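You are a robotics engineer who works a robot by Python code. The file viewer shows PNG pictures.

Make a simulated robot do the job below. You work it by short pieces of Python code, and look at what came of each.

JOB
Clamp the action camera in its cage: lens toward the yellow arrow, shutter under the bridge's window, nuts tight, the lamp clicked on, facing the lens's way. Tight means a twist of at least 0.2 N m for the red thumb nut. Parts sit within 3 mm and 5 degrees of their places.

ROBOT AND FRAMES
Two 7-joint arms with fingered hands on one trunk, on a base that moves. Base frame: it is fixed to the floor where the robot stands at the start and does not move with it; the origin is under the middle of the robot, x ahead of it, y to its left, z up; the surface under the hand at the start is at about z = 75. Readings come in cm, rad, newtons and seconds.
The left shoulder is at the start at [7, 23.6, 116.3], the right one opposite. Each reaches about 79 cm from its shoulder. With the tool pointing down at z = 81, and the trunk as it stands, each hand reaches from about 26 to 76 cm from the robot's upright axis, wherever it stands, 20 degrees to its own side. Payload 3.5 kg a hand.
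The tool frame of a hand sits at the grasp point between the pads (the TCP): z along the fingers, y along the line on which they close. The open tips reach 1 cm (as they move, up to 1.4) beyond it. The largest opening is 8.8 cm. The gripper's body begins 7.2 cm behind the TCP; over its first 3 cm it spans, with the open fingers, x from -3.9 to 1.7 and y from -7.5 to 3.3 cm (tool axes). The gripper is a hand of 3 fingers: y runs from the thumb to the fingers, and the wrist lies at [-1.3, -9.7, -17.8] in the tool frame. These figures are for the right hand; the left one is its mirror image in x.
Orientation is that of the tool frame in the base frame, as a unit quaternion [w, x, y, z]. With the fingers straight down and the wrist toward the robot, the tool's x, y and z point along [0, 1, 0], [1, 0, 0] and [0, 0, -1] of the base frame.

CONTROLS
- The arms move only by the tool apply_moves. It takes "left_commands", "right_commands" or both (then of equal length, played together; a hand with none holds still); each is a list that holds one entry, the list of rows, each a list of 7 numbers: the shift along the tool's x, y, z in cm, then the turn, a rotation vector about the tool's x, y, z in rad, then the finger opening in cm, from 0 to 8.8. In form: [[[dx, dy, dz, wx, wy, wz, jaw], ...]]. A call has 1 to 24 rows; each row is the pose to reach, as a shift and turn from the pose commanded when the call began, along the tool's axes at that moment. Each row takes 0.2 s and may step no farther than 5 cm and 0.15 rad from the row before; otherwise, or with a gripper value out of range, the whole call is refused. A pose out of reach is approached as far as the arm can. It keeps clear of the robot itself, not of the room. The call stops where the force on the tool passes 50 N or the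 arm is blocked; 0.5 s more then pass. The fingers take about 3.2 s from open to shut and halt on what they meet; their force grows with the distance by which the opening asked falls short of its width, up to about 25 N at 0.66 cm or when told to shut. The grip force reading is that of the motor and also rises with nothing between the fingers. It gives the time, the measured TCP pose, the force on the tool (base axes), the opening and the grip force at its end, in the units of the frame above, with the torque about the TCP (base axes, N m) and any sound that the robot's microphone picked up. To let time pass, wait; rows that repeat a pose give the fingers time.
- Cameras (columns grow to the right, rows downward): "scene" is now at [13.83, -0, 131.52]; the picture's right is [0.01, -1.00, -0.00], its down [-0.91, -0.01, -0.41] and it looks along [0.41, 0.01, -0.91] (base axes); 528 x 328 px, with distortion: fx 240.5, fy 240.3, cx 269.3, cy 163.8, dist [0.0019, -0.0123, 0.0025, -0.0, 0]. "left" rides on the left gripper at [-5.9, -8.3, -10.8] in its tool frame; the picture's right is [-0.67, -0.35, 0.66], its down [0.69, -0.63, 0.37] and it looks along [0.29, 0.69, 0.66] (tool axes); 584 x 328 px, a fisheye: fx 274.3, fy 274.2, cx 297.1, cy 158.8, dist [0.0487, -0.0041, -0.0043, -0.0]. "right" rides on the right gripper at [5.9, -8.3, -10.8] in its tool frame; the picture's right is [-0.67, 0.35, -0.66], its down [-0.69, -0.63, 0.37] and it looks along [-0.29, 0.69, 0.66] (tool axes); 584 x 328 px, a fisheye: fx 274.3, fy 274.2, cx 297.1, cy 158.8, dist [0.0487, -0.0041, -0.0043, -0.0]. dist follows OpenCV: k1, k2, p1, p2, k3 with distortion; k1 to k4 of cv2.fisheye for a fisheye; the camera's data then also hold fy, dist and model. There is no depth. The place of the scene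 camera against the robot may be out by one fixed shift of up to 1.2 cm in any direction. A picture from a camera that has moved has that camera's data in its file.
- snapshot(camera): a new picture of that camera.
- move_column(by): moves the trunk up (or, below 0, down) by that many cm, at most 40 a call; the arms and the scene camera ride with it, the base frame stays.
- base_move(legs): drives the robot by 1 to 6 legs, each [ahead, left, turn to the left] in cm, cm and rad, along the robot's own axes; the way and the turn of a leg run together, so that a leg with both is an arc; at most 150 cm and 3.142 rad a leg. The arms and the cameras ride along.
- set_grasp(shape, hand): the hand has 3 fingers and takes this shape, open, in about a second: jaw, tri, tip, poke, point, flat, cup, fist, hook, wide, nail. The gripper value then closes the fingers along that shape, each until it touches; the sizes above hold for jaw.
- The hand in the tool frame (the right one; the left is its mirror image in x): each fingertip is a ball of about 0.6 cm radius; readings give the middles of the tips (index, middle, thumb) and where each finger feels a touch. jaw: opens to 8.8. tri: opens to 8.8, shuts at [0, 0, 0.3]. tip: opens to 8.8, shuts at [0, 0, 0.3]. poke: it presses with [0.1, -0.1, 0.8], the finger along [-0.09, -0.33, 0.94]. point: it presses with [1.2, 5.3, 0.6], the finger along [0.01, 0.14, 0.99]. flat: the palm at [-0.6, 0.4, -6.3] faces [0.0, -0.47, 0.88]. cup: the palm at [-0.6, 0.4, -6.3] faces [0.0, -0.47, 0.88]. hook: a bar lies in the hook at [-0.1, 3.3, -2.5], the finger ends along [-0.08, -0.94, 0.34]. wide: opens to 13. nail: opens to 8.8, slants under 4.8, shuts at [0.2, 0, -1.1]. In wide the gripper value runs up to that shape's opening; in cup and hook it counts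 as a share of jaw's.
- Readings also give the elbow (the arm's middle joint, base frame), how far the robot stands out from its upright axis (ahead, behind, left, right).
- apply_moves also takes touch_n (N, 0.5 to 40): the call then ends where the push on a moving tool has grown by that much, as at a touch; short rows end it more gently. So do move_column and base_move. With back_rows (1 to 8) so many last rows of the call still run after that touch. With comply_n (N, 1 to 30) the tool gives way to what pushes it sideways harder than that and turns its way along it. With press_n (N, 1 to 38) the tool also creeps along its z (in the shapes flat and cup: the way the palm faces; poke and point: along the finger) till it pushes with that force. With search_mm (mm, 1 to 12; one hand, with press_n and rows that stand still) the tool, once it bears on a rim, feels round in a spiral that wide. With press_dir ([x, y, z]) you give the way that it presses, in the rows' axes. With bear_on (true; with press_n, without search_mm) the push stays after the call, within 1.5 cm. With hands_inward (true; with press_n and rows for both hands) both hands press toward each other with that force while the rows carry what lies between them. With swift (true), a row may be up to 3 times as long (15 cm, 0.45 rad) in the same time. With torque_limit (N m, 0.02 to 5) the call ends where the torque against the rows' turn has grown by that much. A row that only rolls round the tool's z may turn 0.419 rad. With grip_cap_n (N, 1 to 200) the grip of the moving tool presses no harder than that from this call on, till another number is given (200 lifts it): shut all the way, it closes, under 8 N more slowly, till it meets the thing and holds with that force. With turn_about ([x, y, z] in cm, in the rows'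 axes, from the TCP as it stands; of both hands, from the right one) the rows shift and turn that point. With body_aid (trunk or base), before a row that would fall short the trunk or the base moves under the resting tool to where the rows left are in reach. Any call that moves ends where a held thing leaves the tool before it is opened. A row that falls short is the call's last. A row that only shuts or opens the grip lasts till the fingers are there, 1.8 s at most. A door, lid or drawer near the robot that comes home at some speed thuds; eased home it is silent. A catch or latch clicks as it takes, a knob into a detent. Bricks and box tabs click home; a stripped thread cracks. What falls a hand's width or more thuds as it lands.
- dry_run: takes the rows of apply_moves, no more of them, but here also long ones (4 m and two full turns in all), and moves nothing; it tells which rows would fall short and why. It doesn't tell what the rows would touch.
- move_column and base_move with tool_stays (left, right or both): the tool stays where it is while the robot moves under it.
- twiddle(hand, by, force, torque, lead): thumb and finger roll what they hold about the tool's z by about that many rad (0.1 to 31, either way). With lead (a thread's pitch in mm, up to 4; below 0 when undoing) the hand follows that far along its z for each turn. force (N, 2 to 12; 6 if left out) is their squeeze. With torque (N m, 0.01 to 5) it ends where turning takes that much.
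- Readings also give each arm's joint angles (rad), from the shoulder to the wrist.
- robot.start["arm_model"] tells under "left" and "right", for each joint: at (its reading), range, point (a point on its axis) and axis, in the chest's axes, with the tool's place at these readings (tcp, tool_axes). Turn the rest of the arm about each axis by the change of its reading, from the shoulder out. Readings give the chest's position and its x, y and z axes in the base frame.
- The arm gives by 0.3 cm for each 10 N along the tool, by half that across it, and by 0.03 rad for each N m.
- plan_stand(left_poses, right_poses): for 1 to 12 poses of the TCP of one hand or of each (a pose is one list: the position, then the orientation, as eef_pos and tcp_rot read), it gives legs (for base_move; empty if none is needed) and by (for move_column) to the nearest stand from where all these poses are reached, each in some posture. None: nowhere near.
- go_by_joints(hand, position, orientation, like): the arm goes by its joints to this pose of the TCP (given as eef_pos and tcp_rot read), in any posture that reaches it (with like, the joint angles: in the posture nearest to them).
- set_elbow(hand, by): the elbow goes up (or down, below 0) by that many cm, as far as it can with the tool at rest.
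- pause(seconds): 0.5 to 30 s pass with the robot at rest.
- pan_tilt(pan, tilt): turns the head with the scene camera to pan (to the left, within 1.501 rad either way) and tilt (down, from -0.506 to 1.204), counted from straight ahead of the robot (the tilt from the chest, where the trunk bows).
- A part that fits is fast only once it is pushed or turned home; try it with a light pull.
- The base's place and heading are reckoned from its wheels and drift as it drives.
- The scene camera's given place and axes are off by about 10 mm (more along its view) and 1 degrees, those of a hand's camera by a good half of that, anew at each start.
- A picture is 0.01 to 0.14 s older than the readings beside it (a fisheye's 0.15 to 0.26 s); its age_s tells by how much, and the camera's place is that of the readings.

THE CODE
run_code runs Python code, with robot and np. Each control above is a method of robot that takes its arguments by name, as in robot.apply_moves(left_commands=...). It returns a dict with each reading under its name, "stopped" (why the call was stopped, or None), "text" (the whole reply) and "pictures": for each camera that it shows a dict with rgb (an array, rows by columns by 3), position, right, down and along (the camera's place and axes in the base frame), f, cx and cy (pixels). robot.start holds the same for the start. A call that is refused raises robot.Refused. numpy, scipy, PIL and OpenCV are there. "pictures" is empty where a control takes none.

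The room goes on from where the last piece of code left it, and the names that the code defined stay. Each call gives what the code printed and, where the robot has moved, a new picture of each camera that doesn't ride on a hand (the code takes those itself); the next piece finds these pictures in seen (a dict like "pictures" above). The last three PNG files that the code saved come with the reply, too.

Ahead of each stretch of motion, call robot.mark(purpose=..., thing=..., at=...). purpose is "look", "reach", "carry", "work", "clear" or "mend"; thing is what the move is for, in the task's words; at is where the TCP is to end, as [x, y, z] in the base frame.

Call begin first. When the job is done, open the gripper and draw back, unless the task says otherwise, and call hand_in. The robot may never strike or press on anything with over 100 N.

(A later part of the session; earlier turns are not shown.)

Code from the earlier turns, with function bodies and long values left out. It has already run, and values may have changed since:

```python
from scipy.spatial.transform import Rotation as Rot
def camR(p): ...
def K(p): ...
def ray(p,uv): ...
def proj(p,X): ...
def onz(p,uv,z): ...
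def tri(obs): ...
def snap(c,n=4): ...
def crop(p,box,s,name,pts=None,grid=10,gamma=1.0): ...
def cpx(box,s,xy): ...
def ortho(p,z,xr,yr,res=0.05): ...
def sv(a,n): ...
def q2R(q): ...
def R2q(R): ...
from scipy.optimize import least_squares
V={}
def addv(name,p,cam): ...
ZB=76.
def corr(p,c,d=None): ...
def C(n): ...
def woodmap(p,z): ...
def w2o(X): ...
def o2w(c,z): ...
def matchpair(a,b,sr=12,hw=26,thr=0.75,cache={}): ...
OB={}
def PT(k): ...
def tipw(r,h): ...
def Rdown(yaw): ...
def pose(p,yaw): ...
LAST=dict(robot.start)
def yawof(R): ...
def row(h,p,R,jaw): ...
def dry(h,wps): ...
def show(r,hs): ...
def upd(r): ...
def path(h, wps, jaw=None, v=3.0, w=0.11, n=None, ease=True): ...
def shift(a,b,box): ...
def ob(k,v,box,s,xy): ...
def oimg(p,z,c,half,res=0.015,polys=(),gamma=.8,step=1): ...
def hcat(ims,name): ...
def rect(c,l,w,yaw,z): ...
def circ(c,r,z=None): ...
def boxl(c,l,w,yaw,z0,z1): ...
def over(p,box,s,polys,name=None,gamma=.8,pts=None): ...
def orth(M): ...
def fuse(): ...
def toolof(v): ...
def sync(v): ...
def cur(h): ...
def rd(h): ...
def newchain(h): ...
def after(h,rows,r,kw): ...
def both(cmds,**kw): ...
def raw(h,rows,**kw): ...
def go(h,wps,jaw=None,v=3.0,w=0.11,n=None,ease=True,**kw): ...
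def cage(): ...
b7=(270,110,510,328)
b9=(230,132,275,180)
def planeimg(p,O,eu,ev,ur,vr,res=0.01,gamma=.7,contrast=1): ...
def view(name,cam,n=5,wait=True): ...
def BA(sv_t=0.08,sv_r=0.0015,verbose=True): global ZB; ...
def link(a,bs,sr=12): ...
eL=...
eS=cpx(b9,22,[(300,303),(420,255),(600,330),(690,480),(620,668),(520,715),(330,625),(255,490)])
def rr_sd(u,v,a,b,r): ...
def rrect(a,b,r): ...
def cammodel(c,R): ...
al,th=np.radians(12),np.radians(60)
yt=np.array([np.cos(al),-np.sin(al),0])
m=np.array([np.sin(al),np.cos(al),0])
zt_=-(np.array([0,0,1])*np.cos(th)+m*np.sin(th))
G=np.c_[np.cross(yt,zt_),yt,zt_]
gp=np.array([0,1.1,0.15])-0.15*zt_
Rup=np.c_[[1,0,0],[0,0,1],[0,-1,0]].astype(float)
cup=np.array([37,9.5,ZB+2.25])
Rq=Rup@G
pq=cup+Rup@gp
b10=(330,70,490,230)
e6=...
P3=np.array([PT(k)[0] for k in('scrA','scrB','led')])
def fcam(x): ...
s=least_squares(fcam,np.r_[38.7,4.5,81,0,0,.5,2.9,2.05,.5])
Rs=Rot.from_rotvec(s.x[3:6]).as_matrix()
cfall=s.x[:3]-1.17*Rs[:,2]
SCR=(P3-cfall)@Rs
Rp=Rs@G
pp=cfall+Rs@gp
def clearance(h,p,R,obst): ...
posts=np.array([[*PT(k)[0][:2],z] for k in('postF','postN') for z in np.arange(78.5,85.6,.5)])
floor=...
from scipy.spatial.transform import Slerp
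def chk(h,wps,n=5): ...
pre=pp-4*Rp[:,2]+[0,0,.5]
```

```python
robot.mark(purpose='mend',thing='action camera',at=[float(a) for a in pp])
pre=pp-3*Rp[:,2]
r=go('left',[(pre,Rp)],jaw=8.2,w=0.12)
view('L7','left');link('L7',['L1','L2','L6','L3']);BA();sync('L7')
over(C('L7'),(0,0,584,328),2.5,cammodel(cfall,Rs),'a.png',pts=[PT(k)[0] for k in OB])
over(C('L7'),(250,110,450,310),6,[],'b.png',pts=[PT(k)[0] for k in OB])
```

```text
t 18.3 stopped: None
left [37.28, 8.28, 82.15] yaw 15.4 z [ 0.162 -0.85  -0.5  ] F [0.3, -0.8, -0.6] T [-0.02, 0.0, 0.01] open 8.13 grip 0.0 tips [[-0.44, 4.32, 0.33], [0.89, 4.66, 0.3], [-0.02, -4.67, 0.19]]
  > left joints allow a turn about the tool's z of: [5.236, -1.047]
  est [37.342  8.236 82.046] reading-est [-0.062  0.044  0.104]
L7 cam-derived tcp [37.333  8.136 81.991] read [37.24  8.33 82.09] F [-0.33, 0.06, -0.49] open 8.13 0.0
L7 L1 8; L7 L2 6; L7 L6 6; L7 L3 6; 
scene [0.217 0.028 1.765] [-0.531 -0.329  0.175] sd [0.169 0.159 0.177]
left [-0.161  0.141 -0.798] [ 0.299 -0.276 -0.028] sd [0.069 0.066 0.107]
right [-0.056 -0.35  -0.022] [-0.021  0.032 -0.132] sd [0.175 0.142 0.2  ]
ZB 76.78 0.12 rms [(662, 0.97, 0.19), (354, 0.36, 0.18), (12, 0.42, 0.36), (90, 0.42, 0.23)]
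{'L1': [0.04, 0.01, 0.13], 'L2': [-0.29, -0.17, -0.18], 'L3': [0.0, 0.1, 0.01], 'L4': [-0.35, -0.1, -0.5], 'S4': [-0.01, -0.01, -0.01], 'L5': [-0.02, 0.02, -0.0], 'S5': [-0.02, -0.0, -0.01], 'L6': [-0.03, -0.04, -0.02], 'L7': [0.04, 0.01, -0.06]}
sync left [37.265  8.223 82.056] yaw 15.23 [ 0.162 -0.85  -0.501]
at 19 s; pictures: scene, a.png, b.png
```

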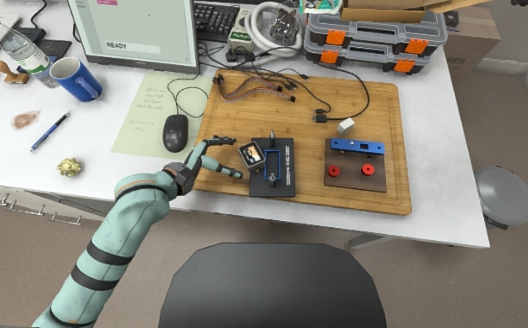

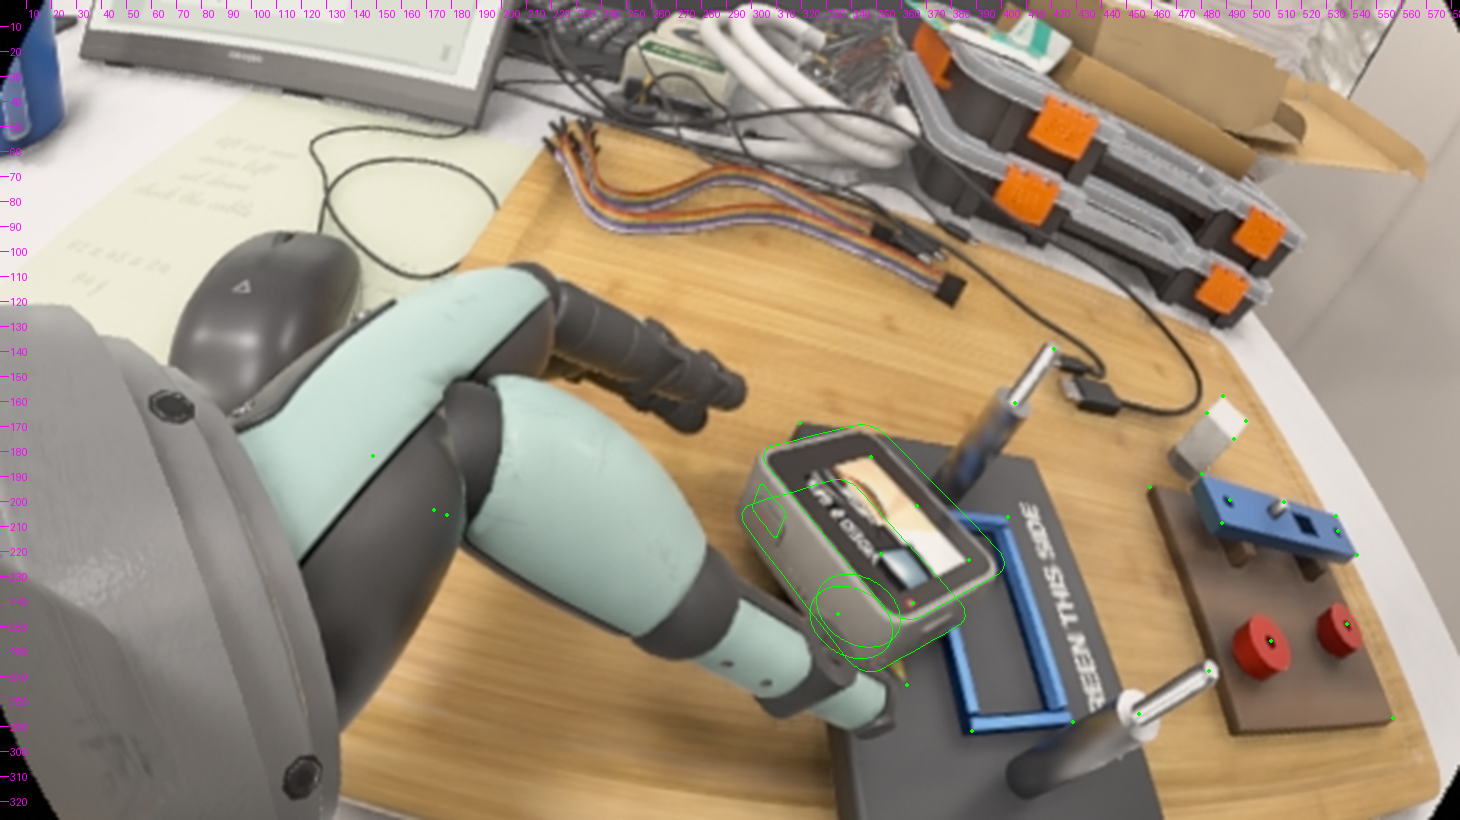

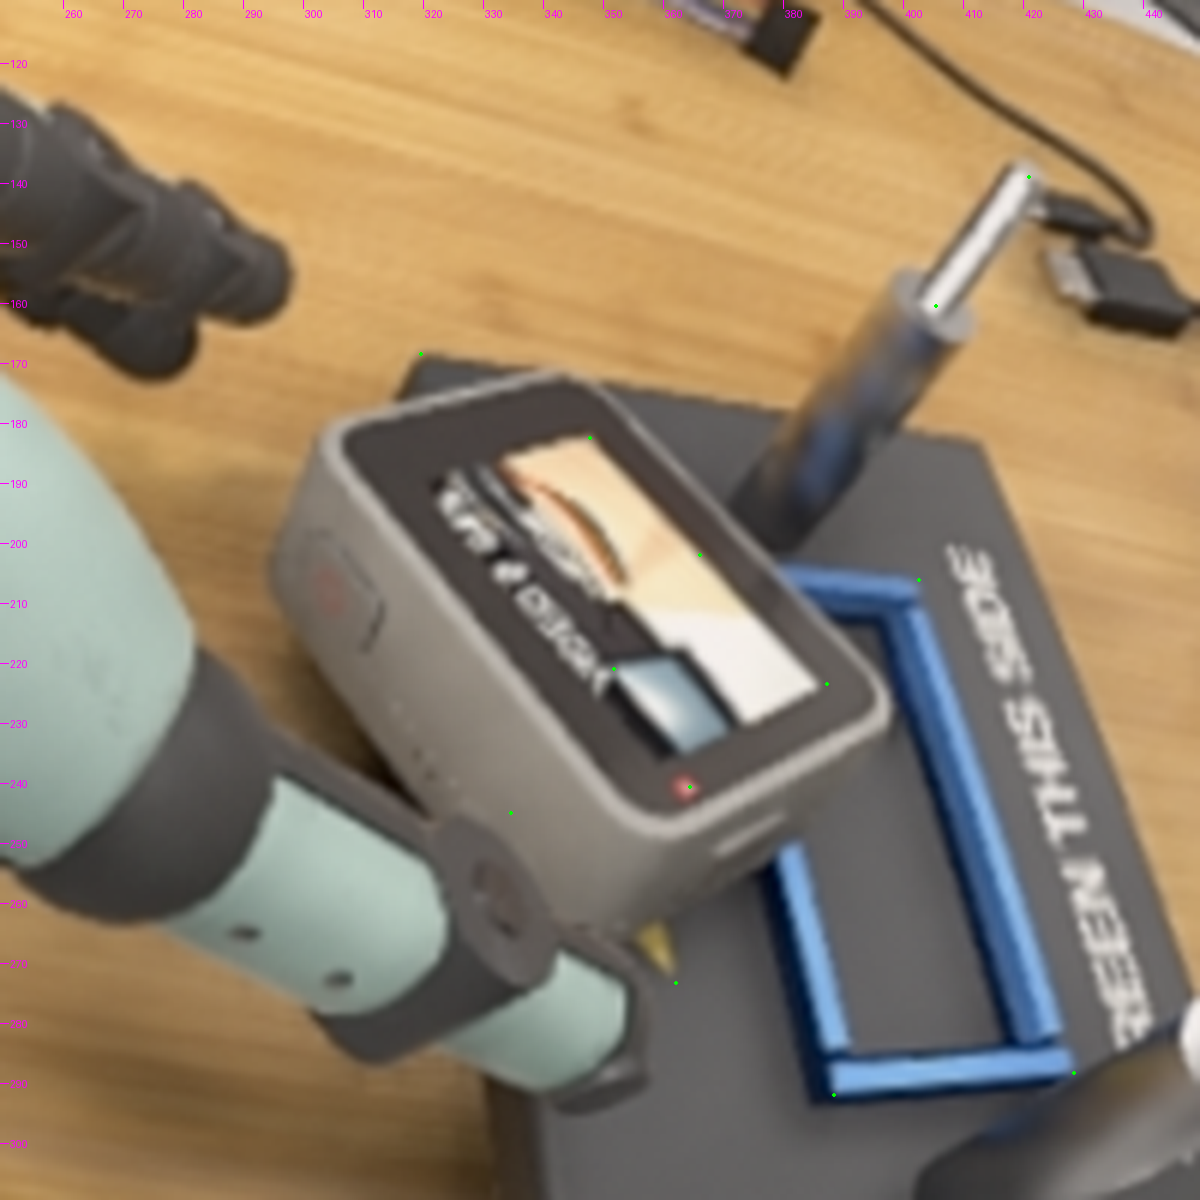

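```python
b11=(250,110,450,310)
for k,xy in {'scrA':(823,686),'scrB':(589,433),'led':(685,788),'postF':(1025,174),'shF':(932,305),'frFR':(920,579),'frNR':(1074,1073),'frNL':(832,1095),'plFL':(419,355),'arN':(674,980)}.items(): ob(k,'L7',b11,6,xy)
link('L7',['L1','L2','L6','L3','L0'],sr=8)
BA();sync('L7');print(cage())
P3=np.array([PT(k)[0] for k in('scrA','scrB','led')])
e7=cpx(b11,6,[(345,445),(420,550),(520,680),(620,797),(665,820),(760,778),(850,733),(878,702),(800,608),(700,497),(610,400),(555,378),(450,400)])
def fcam(x):
    R=Rot.from_rotvec(x[3:6]).as_matrix();o=[]
    for v,e,w in(('L5',eL,1/.03),('S5',eS,1/.1),('L6',e6,1/.04),('L7',e7,1/.03)):
        p=C(v);d=ray(p,e)@R;c=(p['position']-x[:3])@R;X=c-d*(c[2]/d[:,2])[:,None];o.append(rr_sd(X[:,0],X[:,1],*x[6:9])*w)
    return np.r_[np.concatenate(o),((P3-x[:3])@R)[:,2]/.05]
s=least_squares(fcam,np.r_[38.7,4.5,81,0,0,.5,2.9,2.05,.5]);print(s.x,s.fun.round(1))
Rs=Rot.from_rotvec(s.x[3:6]).as_matrix();cfall=s.x[:3]-1.17*Rs[:,2];print(cfall,Rs)
SCR=(P3-cfall)@Rs;print(SCR)
def onplane(p,uv,c,R,ax,val):
    d=ray(p,uv)@R;o=(p['position']-c)@R;return o+d*((val-o[ax])/d[...,ax])[...,None]
print('button',onplane(C('L7'),cpx(b11,6,[(715,853),(783,815)]),cfall,Rs,0,-3.12))
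print('top',onplane(C('L7'),cpx(b11,6,[(416,757),(431,778),(330,598)]),cfall,Rs,1,2.25))
Rp=Rs@G;pp=cfall+Rs@gp
print('tips in body',(pp+np.array([[0,-3.6,.2],[0,-3.6,.8],[-.5,3.5,.3],[.9,3.5,.3]])@Rp.T-cfall)@Rs)
crop(V['L7'],(340,220,410,280),16,'a.png',gamma=1.1)
```

```text
L7 L1 10; L7 L2 6; L7 L6 8; L7 L3 4; L7 L0 7; 
scene [0.159 0.026 1.759] [-0.54  -0.283  0.232] sd [0.16  0.156 0.175]
left [-0.158  0.175 -0.793] [ 0.368 -0.262 -0.004] sd [0.061 0.06  0.105]
right [-0.061 -0.354 -0.051] [-0.081  0.045 -0.108] sd [0.174 0.142 0.198]
ZB 76.77 0.12 rms [(680, 0.95, 0.19), (384, 0.37, 0.18), (12, 0.44, 0.38), (90, 0.43, 0.25)]
{'L1': [0.01, -0.0, 0.15], 'L2': [-0.3, -0.17, -0.16], 'L3': [-0.0, 0.1, 0.03], 'L4': [-0.34, -0.1, -0.53], 'S4': [-0.01, -0.01, -0.01], 'L5': [-0.01, 0.02, -0.03], 'S5': [-0.02, -0.0, -0.01], 'L6': [-0.04, -0.04, -0.01], 'L7': [0.04, 0.02, -0.06]}
sync left [37.252  8.219 82.052] yaw 15.25 [ 0.162 -0.85  -0.501]
(array([36.993, -0.026]), np.float64(0.2544413119761987))
[38.482  4.634 81.2    0.033  0.126  0.471  2.874  2.075  0.601] [ 0.5  1.7  1.3  0.4 -0.7  1.7 -0.3 -3.9  3.5  1.4  0.6 -0.2 -0.3 -1.4 -1.1 -0.4  1.1  0.8 -0.8  0.7  0.8 -1.6 -1.2 -2.3 -1.8 -0.3  0.2  1.1  1.5  0.2 -0.1
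  0.5  0.2  1.1 -1.  -2.1 -3.1 -2.  -0.5 -0.3 -0.6  1.  -0.7 -0.5  1.3  0.1  1.4  0.6  1.6  0.5 -3.3 -1.4 -0.3  0.4  1.3  2.5  1.4  1. ]
[38.331  4.637 80.04 ] [[ 0.883 -0.451  0.129]
 [ 0.455  0.891 -0.002]
 [-0.114  0.061  0.992]]
[[-2.332 -1.201  1.295]
 [ 1.846 -1.202  1.241]
 [-2.632  1.332  1.222]]
button [[-3.12   0.764  0.356]
 [-3.12  -0.35   0.379]]
top [[-0.31   2.25  -0.723]
 [-0.604  2.25  -0.733]
 [ 1.679  2.25  -0.261]]
tips in body [[-3.53   1.806  0.125]
 [-3.638  1.298 -0.175]
 [ 3.345  0.001  0.508]
 [ 3.49   0.685 -0.704]]
at 19 s; pictures: a.png
```

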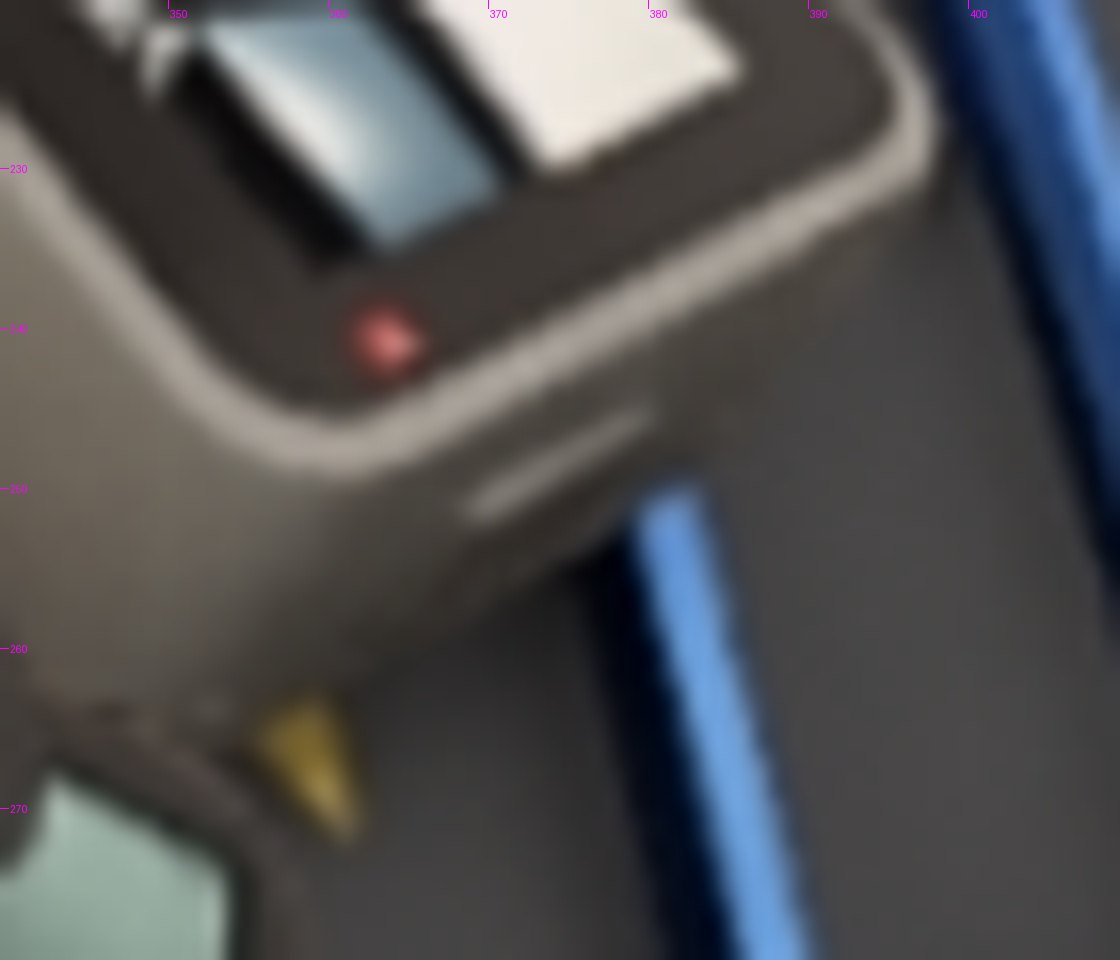

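```python
gp=np.array([0,0.97,0.22])-0.15*zt_
Rp=Rs@G;pp=cfall+Rs@gp
robot.mark(purpose='mend',thing='action camera',at=[float(a) for a in pp])
rows=path('left',[(pp,Rp)],v=1.0,jaw=7.8)
rows.append(rows[-1][:6]+[0])
r=raw('left',rows,grip_cap_n=8)
view('L8','left');link('L8',['L7','L1']);BA(verbose=False);sync('L8')
print(LAST.get('left_touch'),LAST['left_fingertips'])
T,R=cur('left');print('touch in body',(T+np.array(LAST['left_touch'])@R.T-cfall)@Rs)
over(C('L8'),(230,110,410,290),6,cammodel(cfall,Rs),'b.png',pts=P3)
crop(snap('scene'),(200,120,300,200),11,'a.png')
```

```text
t 21.4 stopped: None
left [37.86, 5.77, 80.43] yaw 15.1 z [ 0.153 -0.834 -0.53 ] F [0.4, -0.2, 0.6] T [0.01, 0.03, 0.03] open 6.24 grip 7.9 tips [[-0.45, 3.83, 0.26], [0.87, 3.7, 0.29], [0.08, -3.57, 0.3]]
  > left_touch: [[-0.52, 3.38, 0.39], [0.87, 3.28, 0.34], [0.06, -3.16, -0.19]]
  > left joints allow a turn about the tool's z of: [5.236, -0.698]
  est [37.898  5.625 80.396] reading-est [-0.038  0.145  0.034]
L8 cam-derived tcp [38.043  5.648 80.303] read [37.86  5.77 80.43] F [-0.06, 0.45, 0.33] open 6.24 7.8
L8 L7 14; L8 L1 10; 
sync left [37.922  5.647 80.384] yaw 15.01 [ 0.153 -0.835 -0.529]
[[-0.44, 3.45, 0.39], [0.89, 3.24, 0.34], [-0.03, -3.28, -0.18]] [[-0.45, 3.83, 0.26], [0.87, 3.7, 0.29], [0.08, -3.57, 0.3]]
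touch in body [[ 3.314 -0.168  0.457]
 [ 3.255  0.573 -0.667]
 [-3.117  1.934  0.415]]
at 22 s; pictures: scene, b.png, a.png
```

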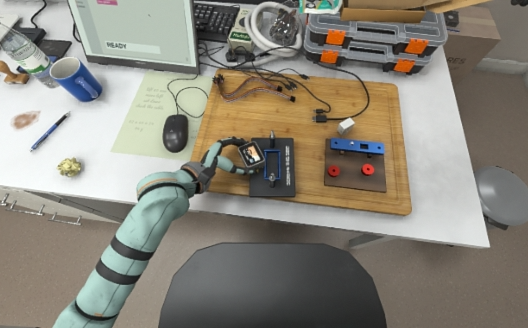

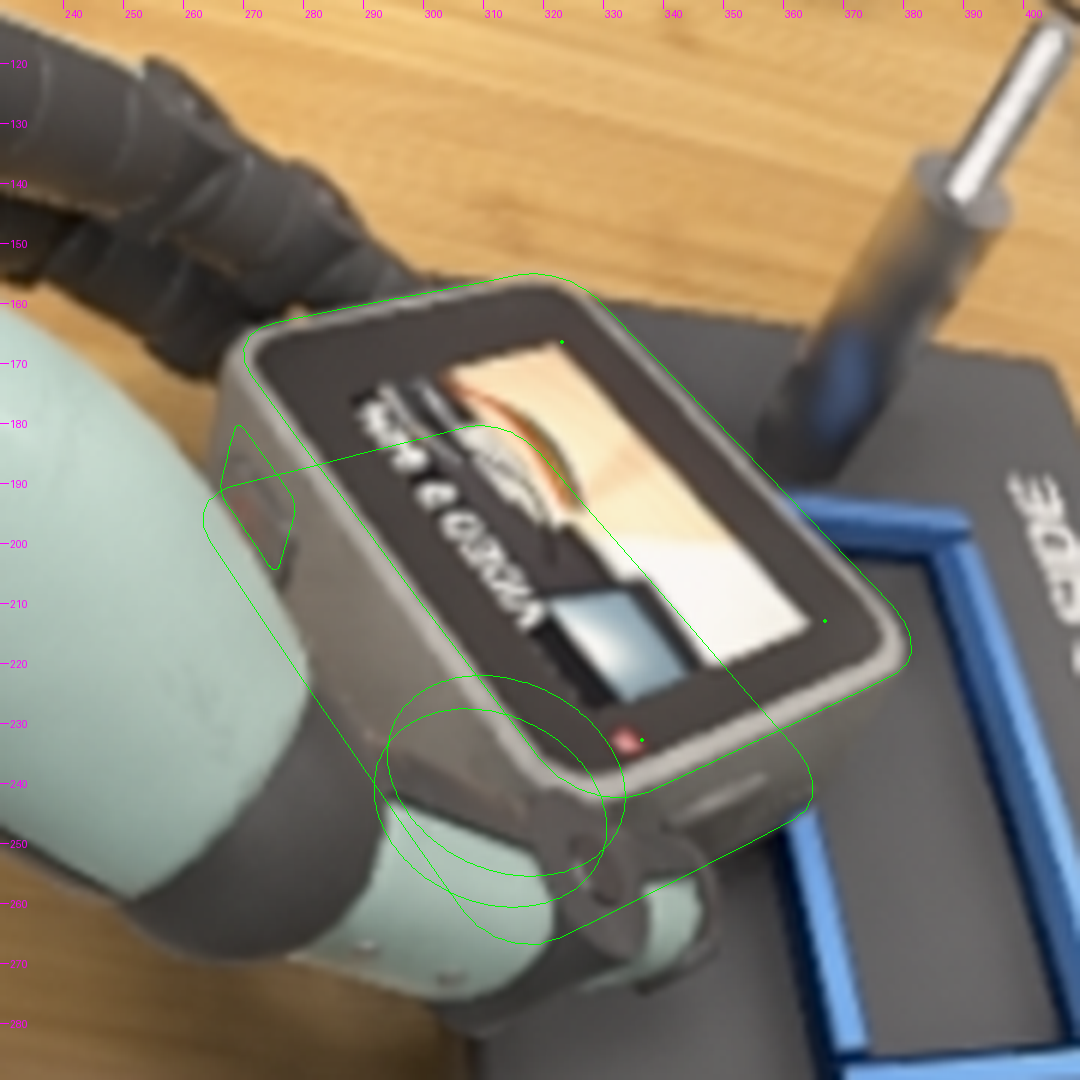

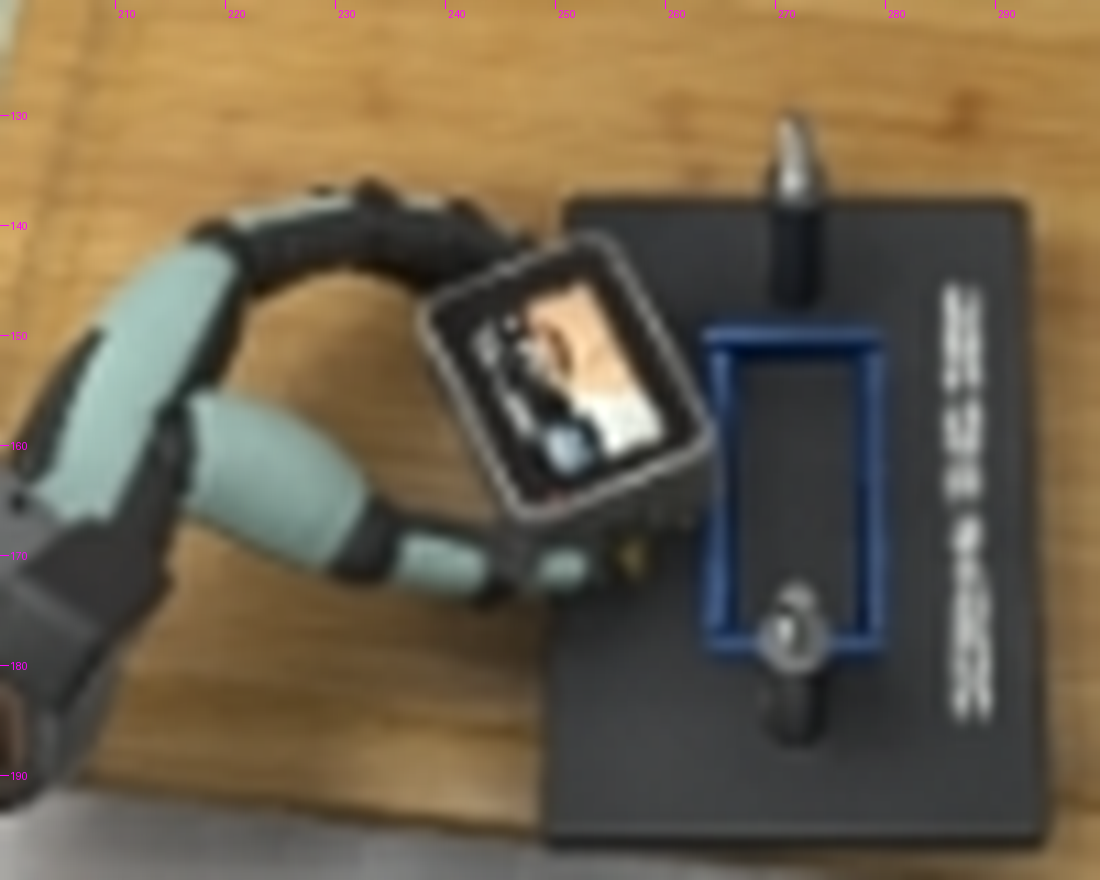

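```python
T,R=cur('left')
robot.mark(purpose='mend',thing='action camera',at=[float(a) for a in T+[0,0,.7]])
r=go('left',[(T+[0,0,.7],R)],n=3)
def watch(h,n=1,dt=0.5):
    o=[]
    for i in range(n):
        upd(robot.pause(seconds=dt));print(LAST['time'],LAST[h+'_opening'],LAST[h+'_finger_force'],LAST.get(h+'_touch'),LAST[h+'_fingertips'],LAST.get(h+'_mean force'));o.append(snap(h,2))
    return o
_upd=upd
def upd(r):
    for h in('left','right'): LAST.pop(h+'_touch',None)
    return _upd(r)
w=watch('left',2)
hcat([crop(p,(240,130,400,290),3.5,None) for p in [V['L8']]+w],'a.png')
```

```text
t 22.9 stopped: None
left [37.85, 5.55, 81.18] yaw 15.1 z [ 0.152 -0.834 -0.531] F [0.8, 0.1, -0.9] T [0.04, 0.03, -0.03] open 6.24 grip 7.7 tips [[-0.45, 3.83, 0.26], [0.87, 3.7, 0.29], [0.08, -3.57, 0.3]]
  > left_touch: [[-0.46, 3.34, 0.43], [0.83, 3.24, 0.4], [0.08, -3.21, -0.2]]
  > left joints allow a turn about the tool's z of: [5.236, -0.698]
  est [37.922  5.647 81.084] reading-est [-0.072 -0.097  0.096]
23.4 6.24 8.5 [[-0.48, 3.42, 0.42], [0.93, 3.34, 0.42], [0.09, -3.14, -0.2]] [[-0.45, 3.83, 0.26], [0.87, 3.7, 0.29], [0.08, -3.57, 0.3]] [-0.05, -0.26, -0.78]
23.9 6.21 8.1 [[-0.48, 3.4, 0.34], [0.9, 3.28, 0.45], [-0.01, -3.2, -0.16]] [[-0.45, 3.83, 0.26], [0.87, 3.7, 0.29], [0.08, -3.57, 0.3]] [0.53, -0.28, -0.88]
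at 24 s; pictures: scene, a.png
```

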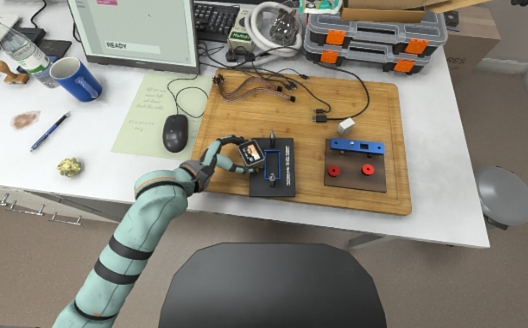

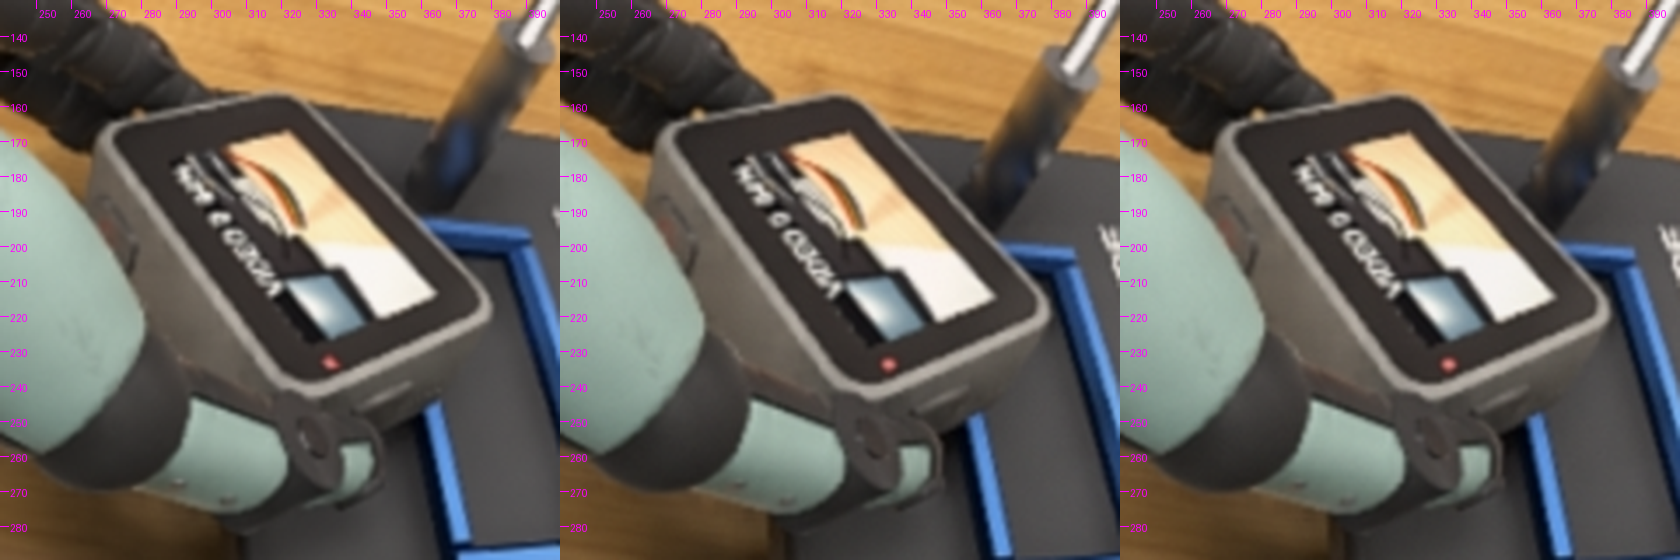

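```python
cup=np.array([37,9.3,ZB+2.25]);Rq=Rup@G;pq=cup+Rup@gp
T,R=cur('left');sl=Slerp([0,1],Rot.from_matrix([R,Rq]))
wps=[(np.r_[T[:2]*.55+pq[:2]*.45,82.4],sl(.3).as_matrix()),(np.r_[pq[:2],82.0],sl(.9).as_matrix()),(pq+[0,0,.6],Rq)]
chk('left',[(T,R)]+wps)
robot.mark(purpose='mend',thing='action camera',at=[float(a) for a in pq])
r=go('left',wps,v=1.5,w=0.11)
if not r['stopped']:
    r=go('left',[(pq+[0,0,-.4],Rq)],n=8,ease=False,touch_n=1.8)
view('L9','left');view('S9','scene',wait=False);link('L9',['L6','L1','L2','L3']);link('S9',['S0']);BA();sync('L9')
T,R=cur('left');Rc=R@G.T;c9=T-Rc@gp;print(c9,Rc)
over(C('L9'),(0,0,584,328),2.5,cammodel(c9,Rc),'b.png',pts=c9+SCR@Rc.T)
over(C('S9'),(200,110,300,200),11,[],'a.png')
```

```text
posts {'tips': 3.1, 'fing': 5.8, 'body': 9.3, 'cam': 10.9, 'wrist': 14.0}  floor {'tips': 0.9, 'fing': 2.9, 'body': 3.9, 'cam': 13.7, 'wrist': 7.2}  
posts {'tips': 4.8, 'fing': 4.9, 'body': 5.0, 'cam': 5.0, 'wrist': 9.1}  floor {'tips': 2.6, 'fing': 4.5, 'body': 8.7, 'cam': 11.4, 'wrist': 14.4}  
posts {'tips': 6.5, 'fing': 3.7, 'body': 3.0, 'cam': 3.0, 'wrist': 6.5}  floor {'tips': 1.1, 'fing': 2.5, 'body': 6.5, 'cam': 8.6, 'wrist': 13.3}  
t 27.6 stopped: None
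left [36.84, 8.99, 80.68] yaw 0.4 z [-0.179  0.5   -0.847] F [-0.3, 0.3, -1.2] T [-0.03, 0.0, -0.03] open 6.16 grip 8.4 tips [[-0.45, 3.83, 0.26], [0.89, 3.59, 0.34], [0.08, -3.57, 0.3]]
  > left_touch: [[-0.64, 3.41, 0.46], [0.99, 3.14, 0.41], [-0.01, -3.19, -0.25]]
  > left joints allow a turn about the tool's z of: [2.793, -0.349]
  est [37.027  9.005 80.68 ] reading-est [-0.187 -0.015 -0.   ]
t 29.5 stopped: stopped in row 7 (left hand): the force on the tool changed by as much as was asked; the commanded pose now lies on the row's line, as far along as the tool got
left [37.07, 8.98, 80.17] yaw 0.2 z [-0.175  0.497 -0.85 ] F [-0.5, 0.2, -1.1] T [0.03, -0.04, 0.0] open 6.16 grip 8.5 tips [[-0.45, 3.83, 0.26], [0.89, 3.59, 0.34], [0.08, -3.57, 0.3]]
  > left_touch: [[-0.53, 3.44, 0.45], [0.87, 3.15, 0.33], [0.05, -3.14, -0.22]]
  > left joints allow a turn about the tool's z of: [2.793, -0.349]
  > stopped in row 7 (left hand): the force on the tool changed by as much as was asked; the commanded pose now lies on the row's line, as far along as the tool got
L9 cam-derived tcp [37.092  8.924 79.833] read [37.06  8.98 80.17] F [0.42, 0.28, -0.06] open 6.16 8.3
L9 L6 0; L9 L1 1; L9 L2 1; L9 L3 1; 
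S9 S0 36; 
scene [0.13  0.025 1.79 ] [-0.55  -0.272  0.235] sd [0.156 0.153 0.161]
left [-0.146  0.192 -0.781] [ 0.37  -0.253  0.017] sd [0.051 0.05  0.082]
right [-0.079 -0.36  -0.031] [-0.091  0.035 -0.104] sd [0.17  0.14  0.183]
ZB 76.74 0.08 rms [(806, 0.88, 0.18), (384, 0.37, 0.18), (12, 0.46, 0.4), (108, 0.41, 0.2)]
{'L4': [-0.34, -0.09, -0.52], 'S4': [-0.01, -0.01, -0.01], 'L5': [-0.01, 0.03, -0.02], 'S5': [-0.02, -0.0, -0.01], 'L6': [-0.04, -0.05, -0.0], 'L7': [0.02, 0.02, -0.05], 'L8': [0.03, 0.01, -0.04], 'L9': [0.0, -0.0, -0.0], 'S9': [-0.01, 0.0, 0.01]}
sync left [37.076  8.946 79.997] yaw 0.23 [-0.177  0.497 -0.849]
[37.055  9.238 78.899] [[ 1.    -0.007  0.004]
 [ 0.004  0.002 -1.   ]
 [ 0.007  1.     0.002]]
at 30 s; pictures: scene, b.png, a.png
```

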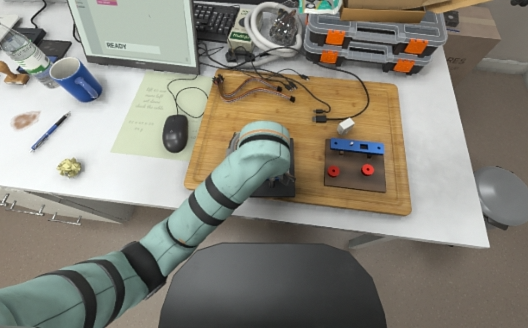

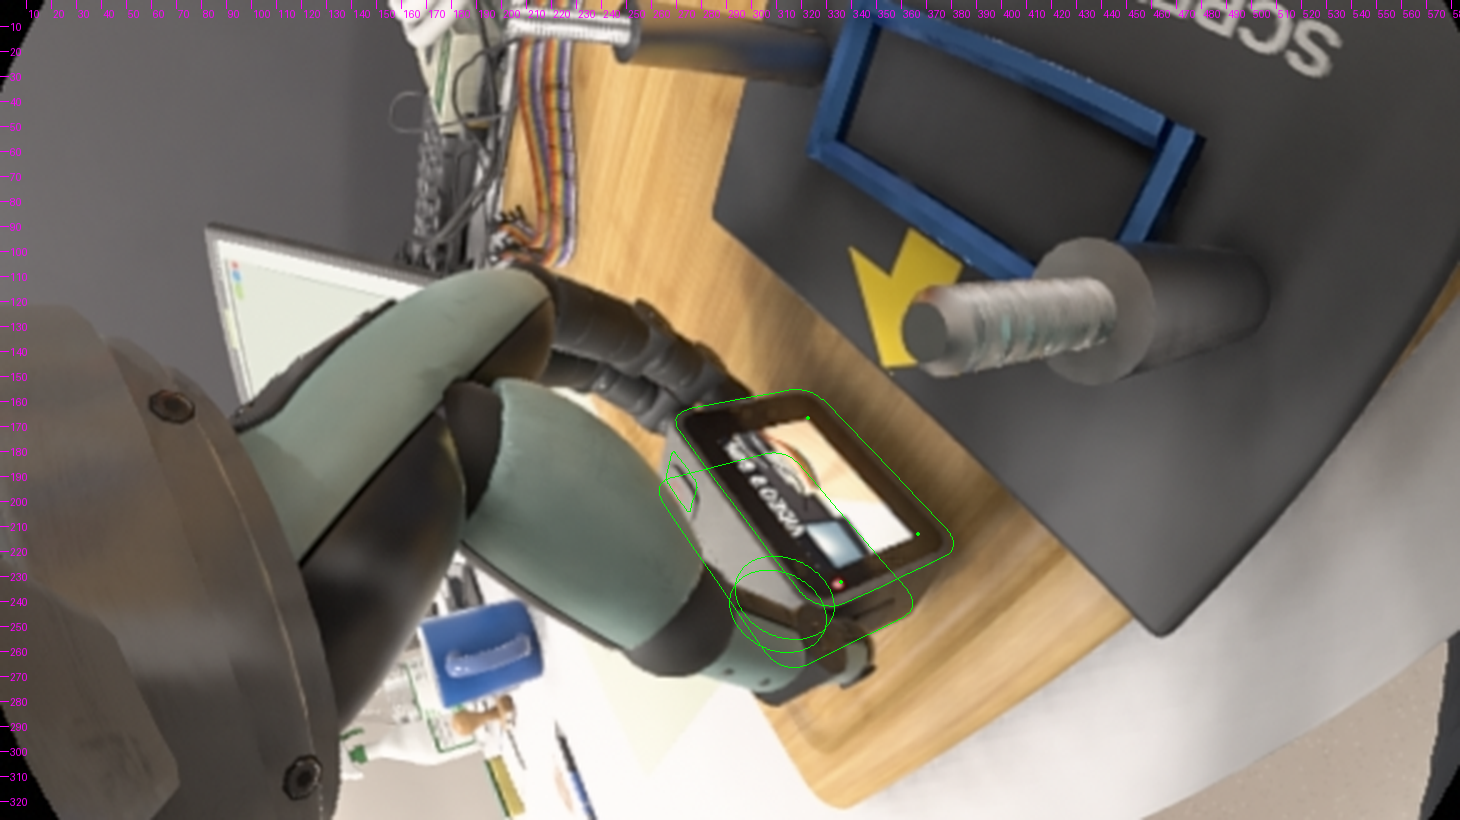

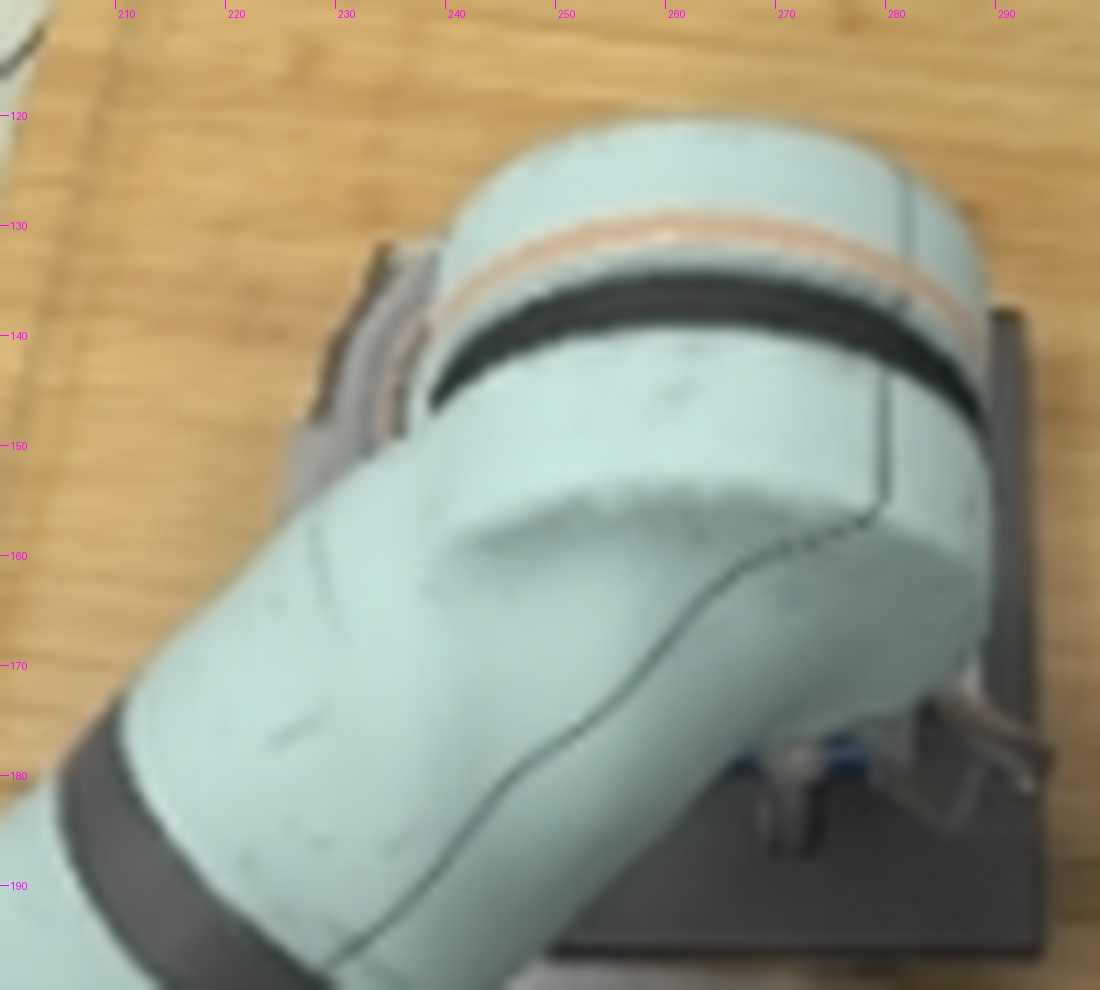

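```python
T,R=cur('left');Rg=Rdown(-90);sl=Slerp([0,1],Rot.from_matrix([R,Rg]))
robot.mark(purpose='mend',thing='action camera',at=[37.9,9.25,83.3])
r=raw('left',[[0,0,0,0,0,0,8.0]])
wps=[(T+[0,-.4,3.2],R),([37.6,9.1,84.2],sl(.55).as_matrix()),([37.9,9.25,83.3],Rg)]
chk('left',[(T,R)]+wps)
rows=path('left',wps,v=1.6,w=0.12)
for i,q in enumerate(rows): q[6]=8.0 if i<5 else 4.4
r=raw('left',rows)
view('L10','left');view('S10','scene',wait=False);link('L10',['L6','L1','L2','L3','L5']);link('S10',['S0']);BA();sync('L10')
over(C('L10'),(0,0,584,328),2.5,cammodel(c9,Rc),'a.png',pts=[PT(k)[0] for k in OB])
over(C('L10'),(280,130,440,290),7,cammodel(c9,Rc),'b.png')
over(C('S10'),(200,110,300,200),11,cammodel(c9,Rc),'c.png')
```

```text
t 31.2 stopped: None
left [37.05, 9.0, 80.13] yaw 0.2 z [-0.176  0.498 -0.849] F [0.1, 0.7, -0.3] T [0.01, 0.0, 0.02] open 7.97 grip 0.0 tips [[-0.59, 4.59, 0.3], [0.91, 4.52, 0.21], [-0.08, -4.57, 0.37]]
  > left_mean force: [0.07, -0.05, 0.03]
  > right_mean force: [-0.25, -0.21, -0.07]
  > left joints allow a turn about the tool's z of: [2.793, -0.349]
  est [37.076  8.946 79.997] reading-est [-0.026  0.054  0.133]
posts {'tips': 6.1, 'fing': 3.5, 'body': 2.6, 'cam': 2.5, 'wrist': 5.8}  floor {'tips': 0.5, 'fing': 1.9, 'body': 5.8, 'cam': 7.9, 'wrist': 12.6}  
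posts {'tips': 3.3, 'fing': 2.6, 'body': 3.9, 'cam': 5.2, 'wrist': 9.0}  floor {'tips': 2.5, 'fing': 4.9, 'body': 9.0, 'cam': 11.1, 'wrist': 15.8}  
posts {'tips': 3.3, 'fing': 3.2, 'body': 6.9, 'cam': 12.9, 'wrist': 15.4}  floor {'tips': 3.3, 'fing': 6.9, 'body': 11.5, 'cam': 15.8, 'wrist': 17.6}  
t 35.9 stopped: None
left [37.78, 9.28, 83.28] yaw -90.2 z [-0.006  0.004 -1.   ] F [-0.4, -0.1, 0.2] T [-0.01, -0.03, -0.05] open 4.35 grip 0.0 tips [[-0.45, 2.82, 0.31], [0.82, 2.83, 0.31], [0.04, -2.74, 0.29]]
  > left joints allow a turn about the tool's z of: [4.189, -1.92]
  est [37.9   9.25 83.3 ] reading-est [-0.12  0.03 -0.02]
L10 cam-derived tcp [37.971  9.321 83.333] read [37.8   9.25 83.33] F [0.1, 0.14, -0.22] open 4.35 0.2
L10 L6 7; L10 L1 6; L10 L2 8; L10 L3 6; L10 L5 3; 
S10 S0 37; 
scene [ 0.125 -0.003  1.797] [-0.578 -0.261  0.239] sd [0.155 0.151 0.156]
left [-0.147  0.176 -0.782] [ 0.34  -0.245  0.018] sd [0.048 0.047 0.078]
right [-0.075 -0.361 -0.02 ] [-0.099  0.02  -0.104] sd [0.169 0.14  0.181]
ZB 76.75 0.08 rms [(940, 1.04, 0.18), (384, 0.37, 0.19), (12, 0.46, 0.41), (120, 0.42, 0.21)]
{'L5': [-0.02, 0.04, -0.02], 'S5': [-0.02, -0.0, -0.02], 'L6': [-0.05, -0.04, 0.0], 'L7': [0.03, 0.02, -0.05], 'L8': [0.03, 0.02, -0.04], 'L9': [0.01, -0.01, -0.0], 'S9': [-0.01, 0.0, 0.0], 'L10': [0.0, -0.03, -0.02], 'S10': [-0.0, -0.0, 0.02]}
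sync left [37.884  9.293 83.343] yaw -90.17 [-0.006  0.004 -1.   ]
at 36 s; pictures: scene, a.png, b.png, c.png
```

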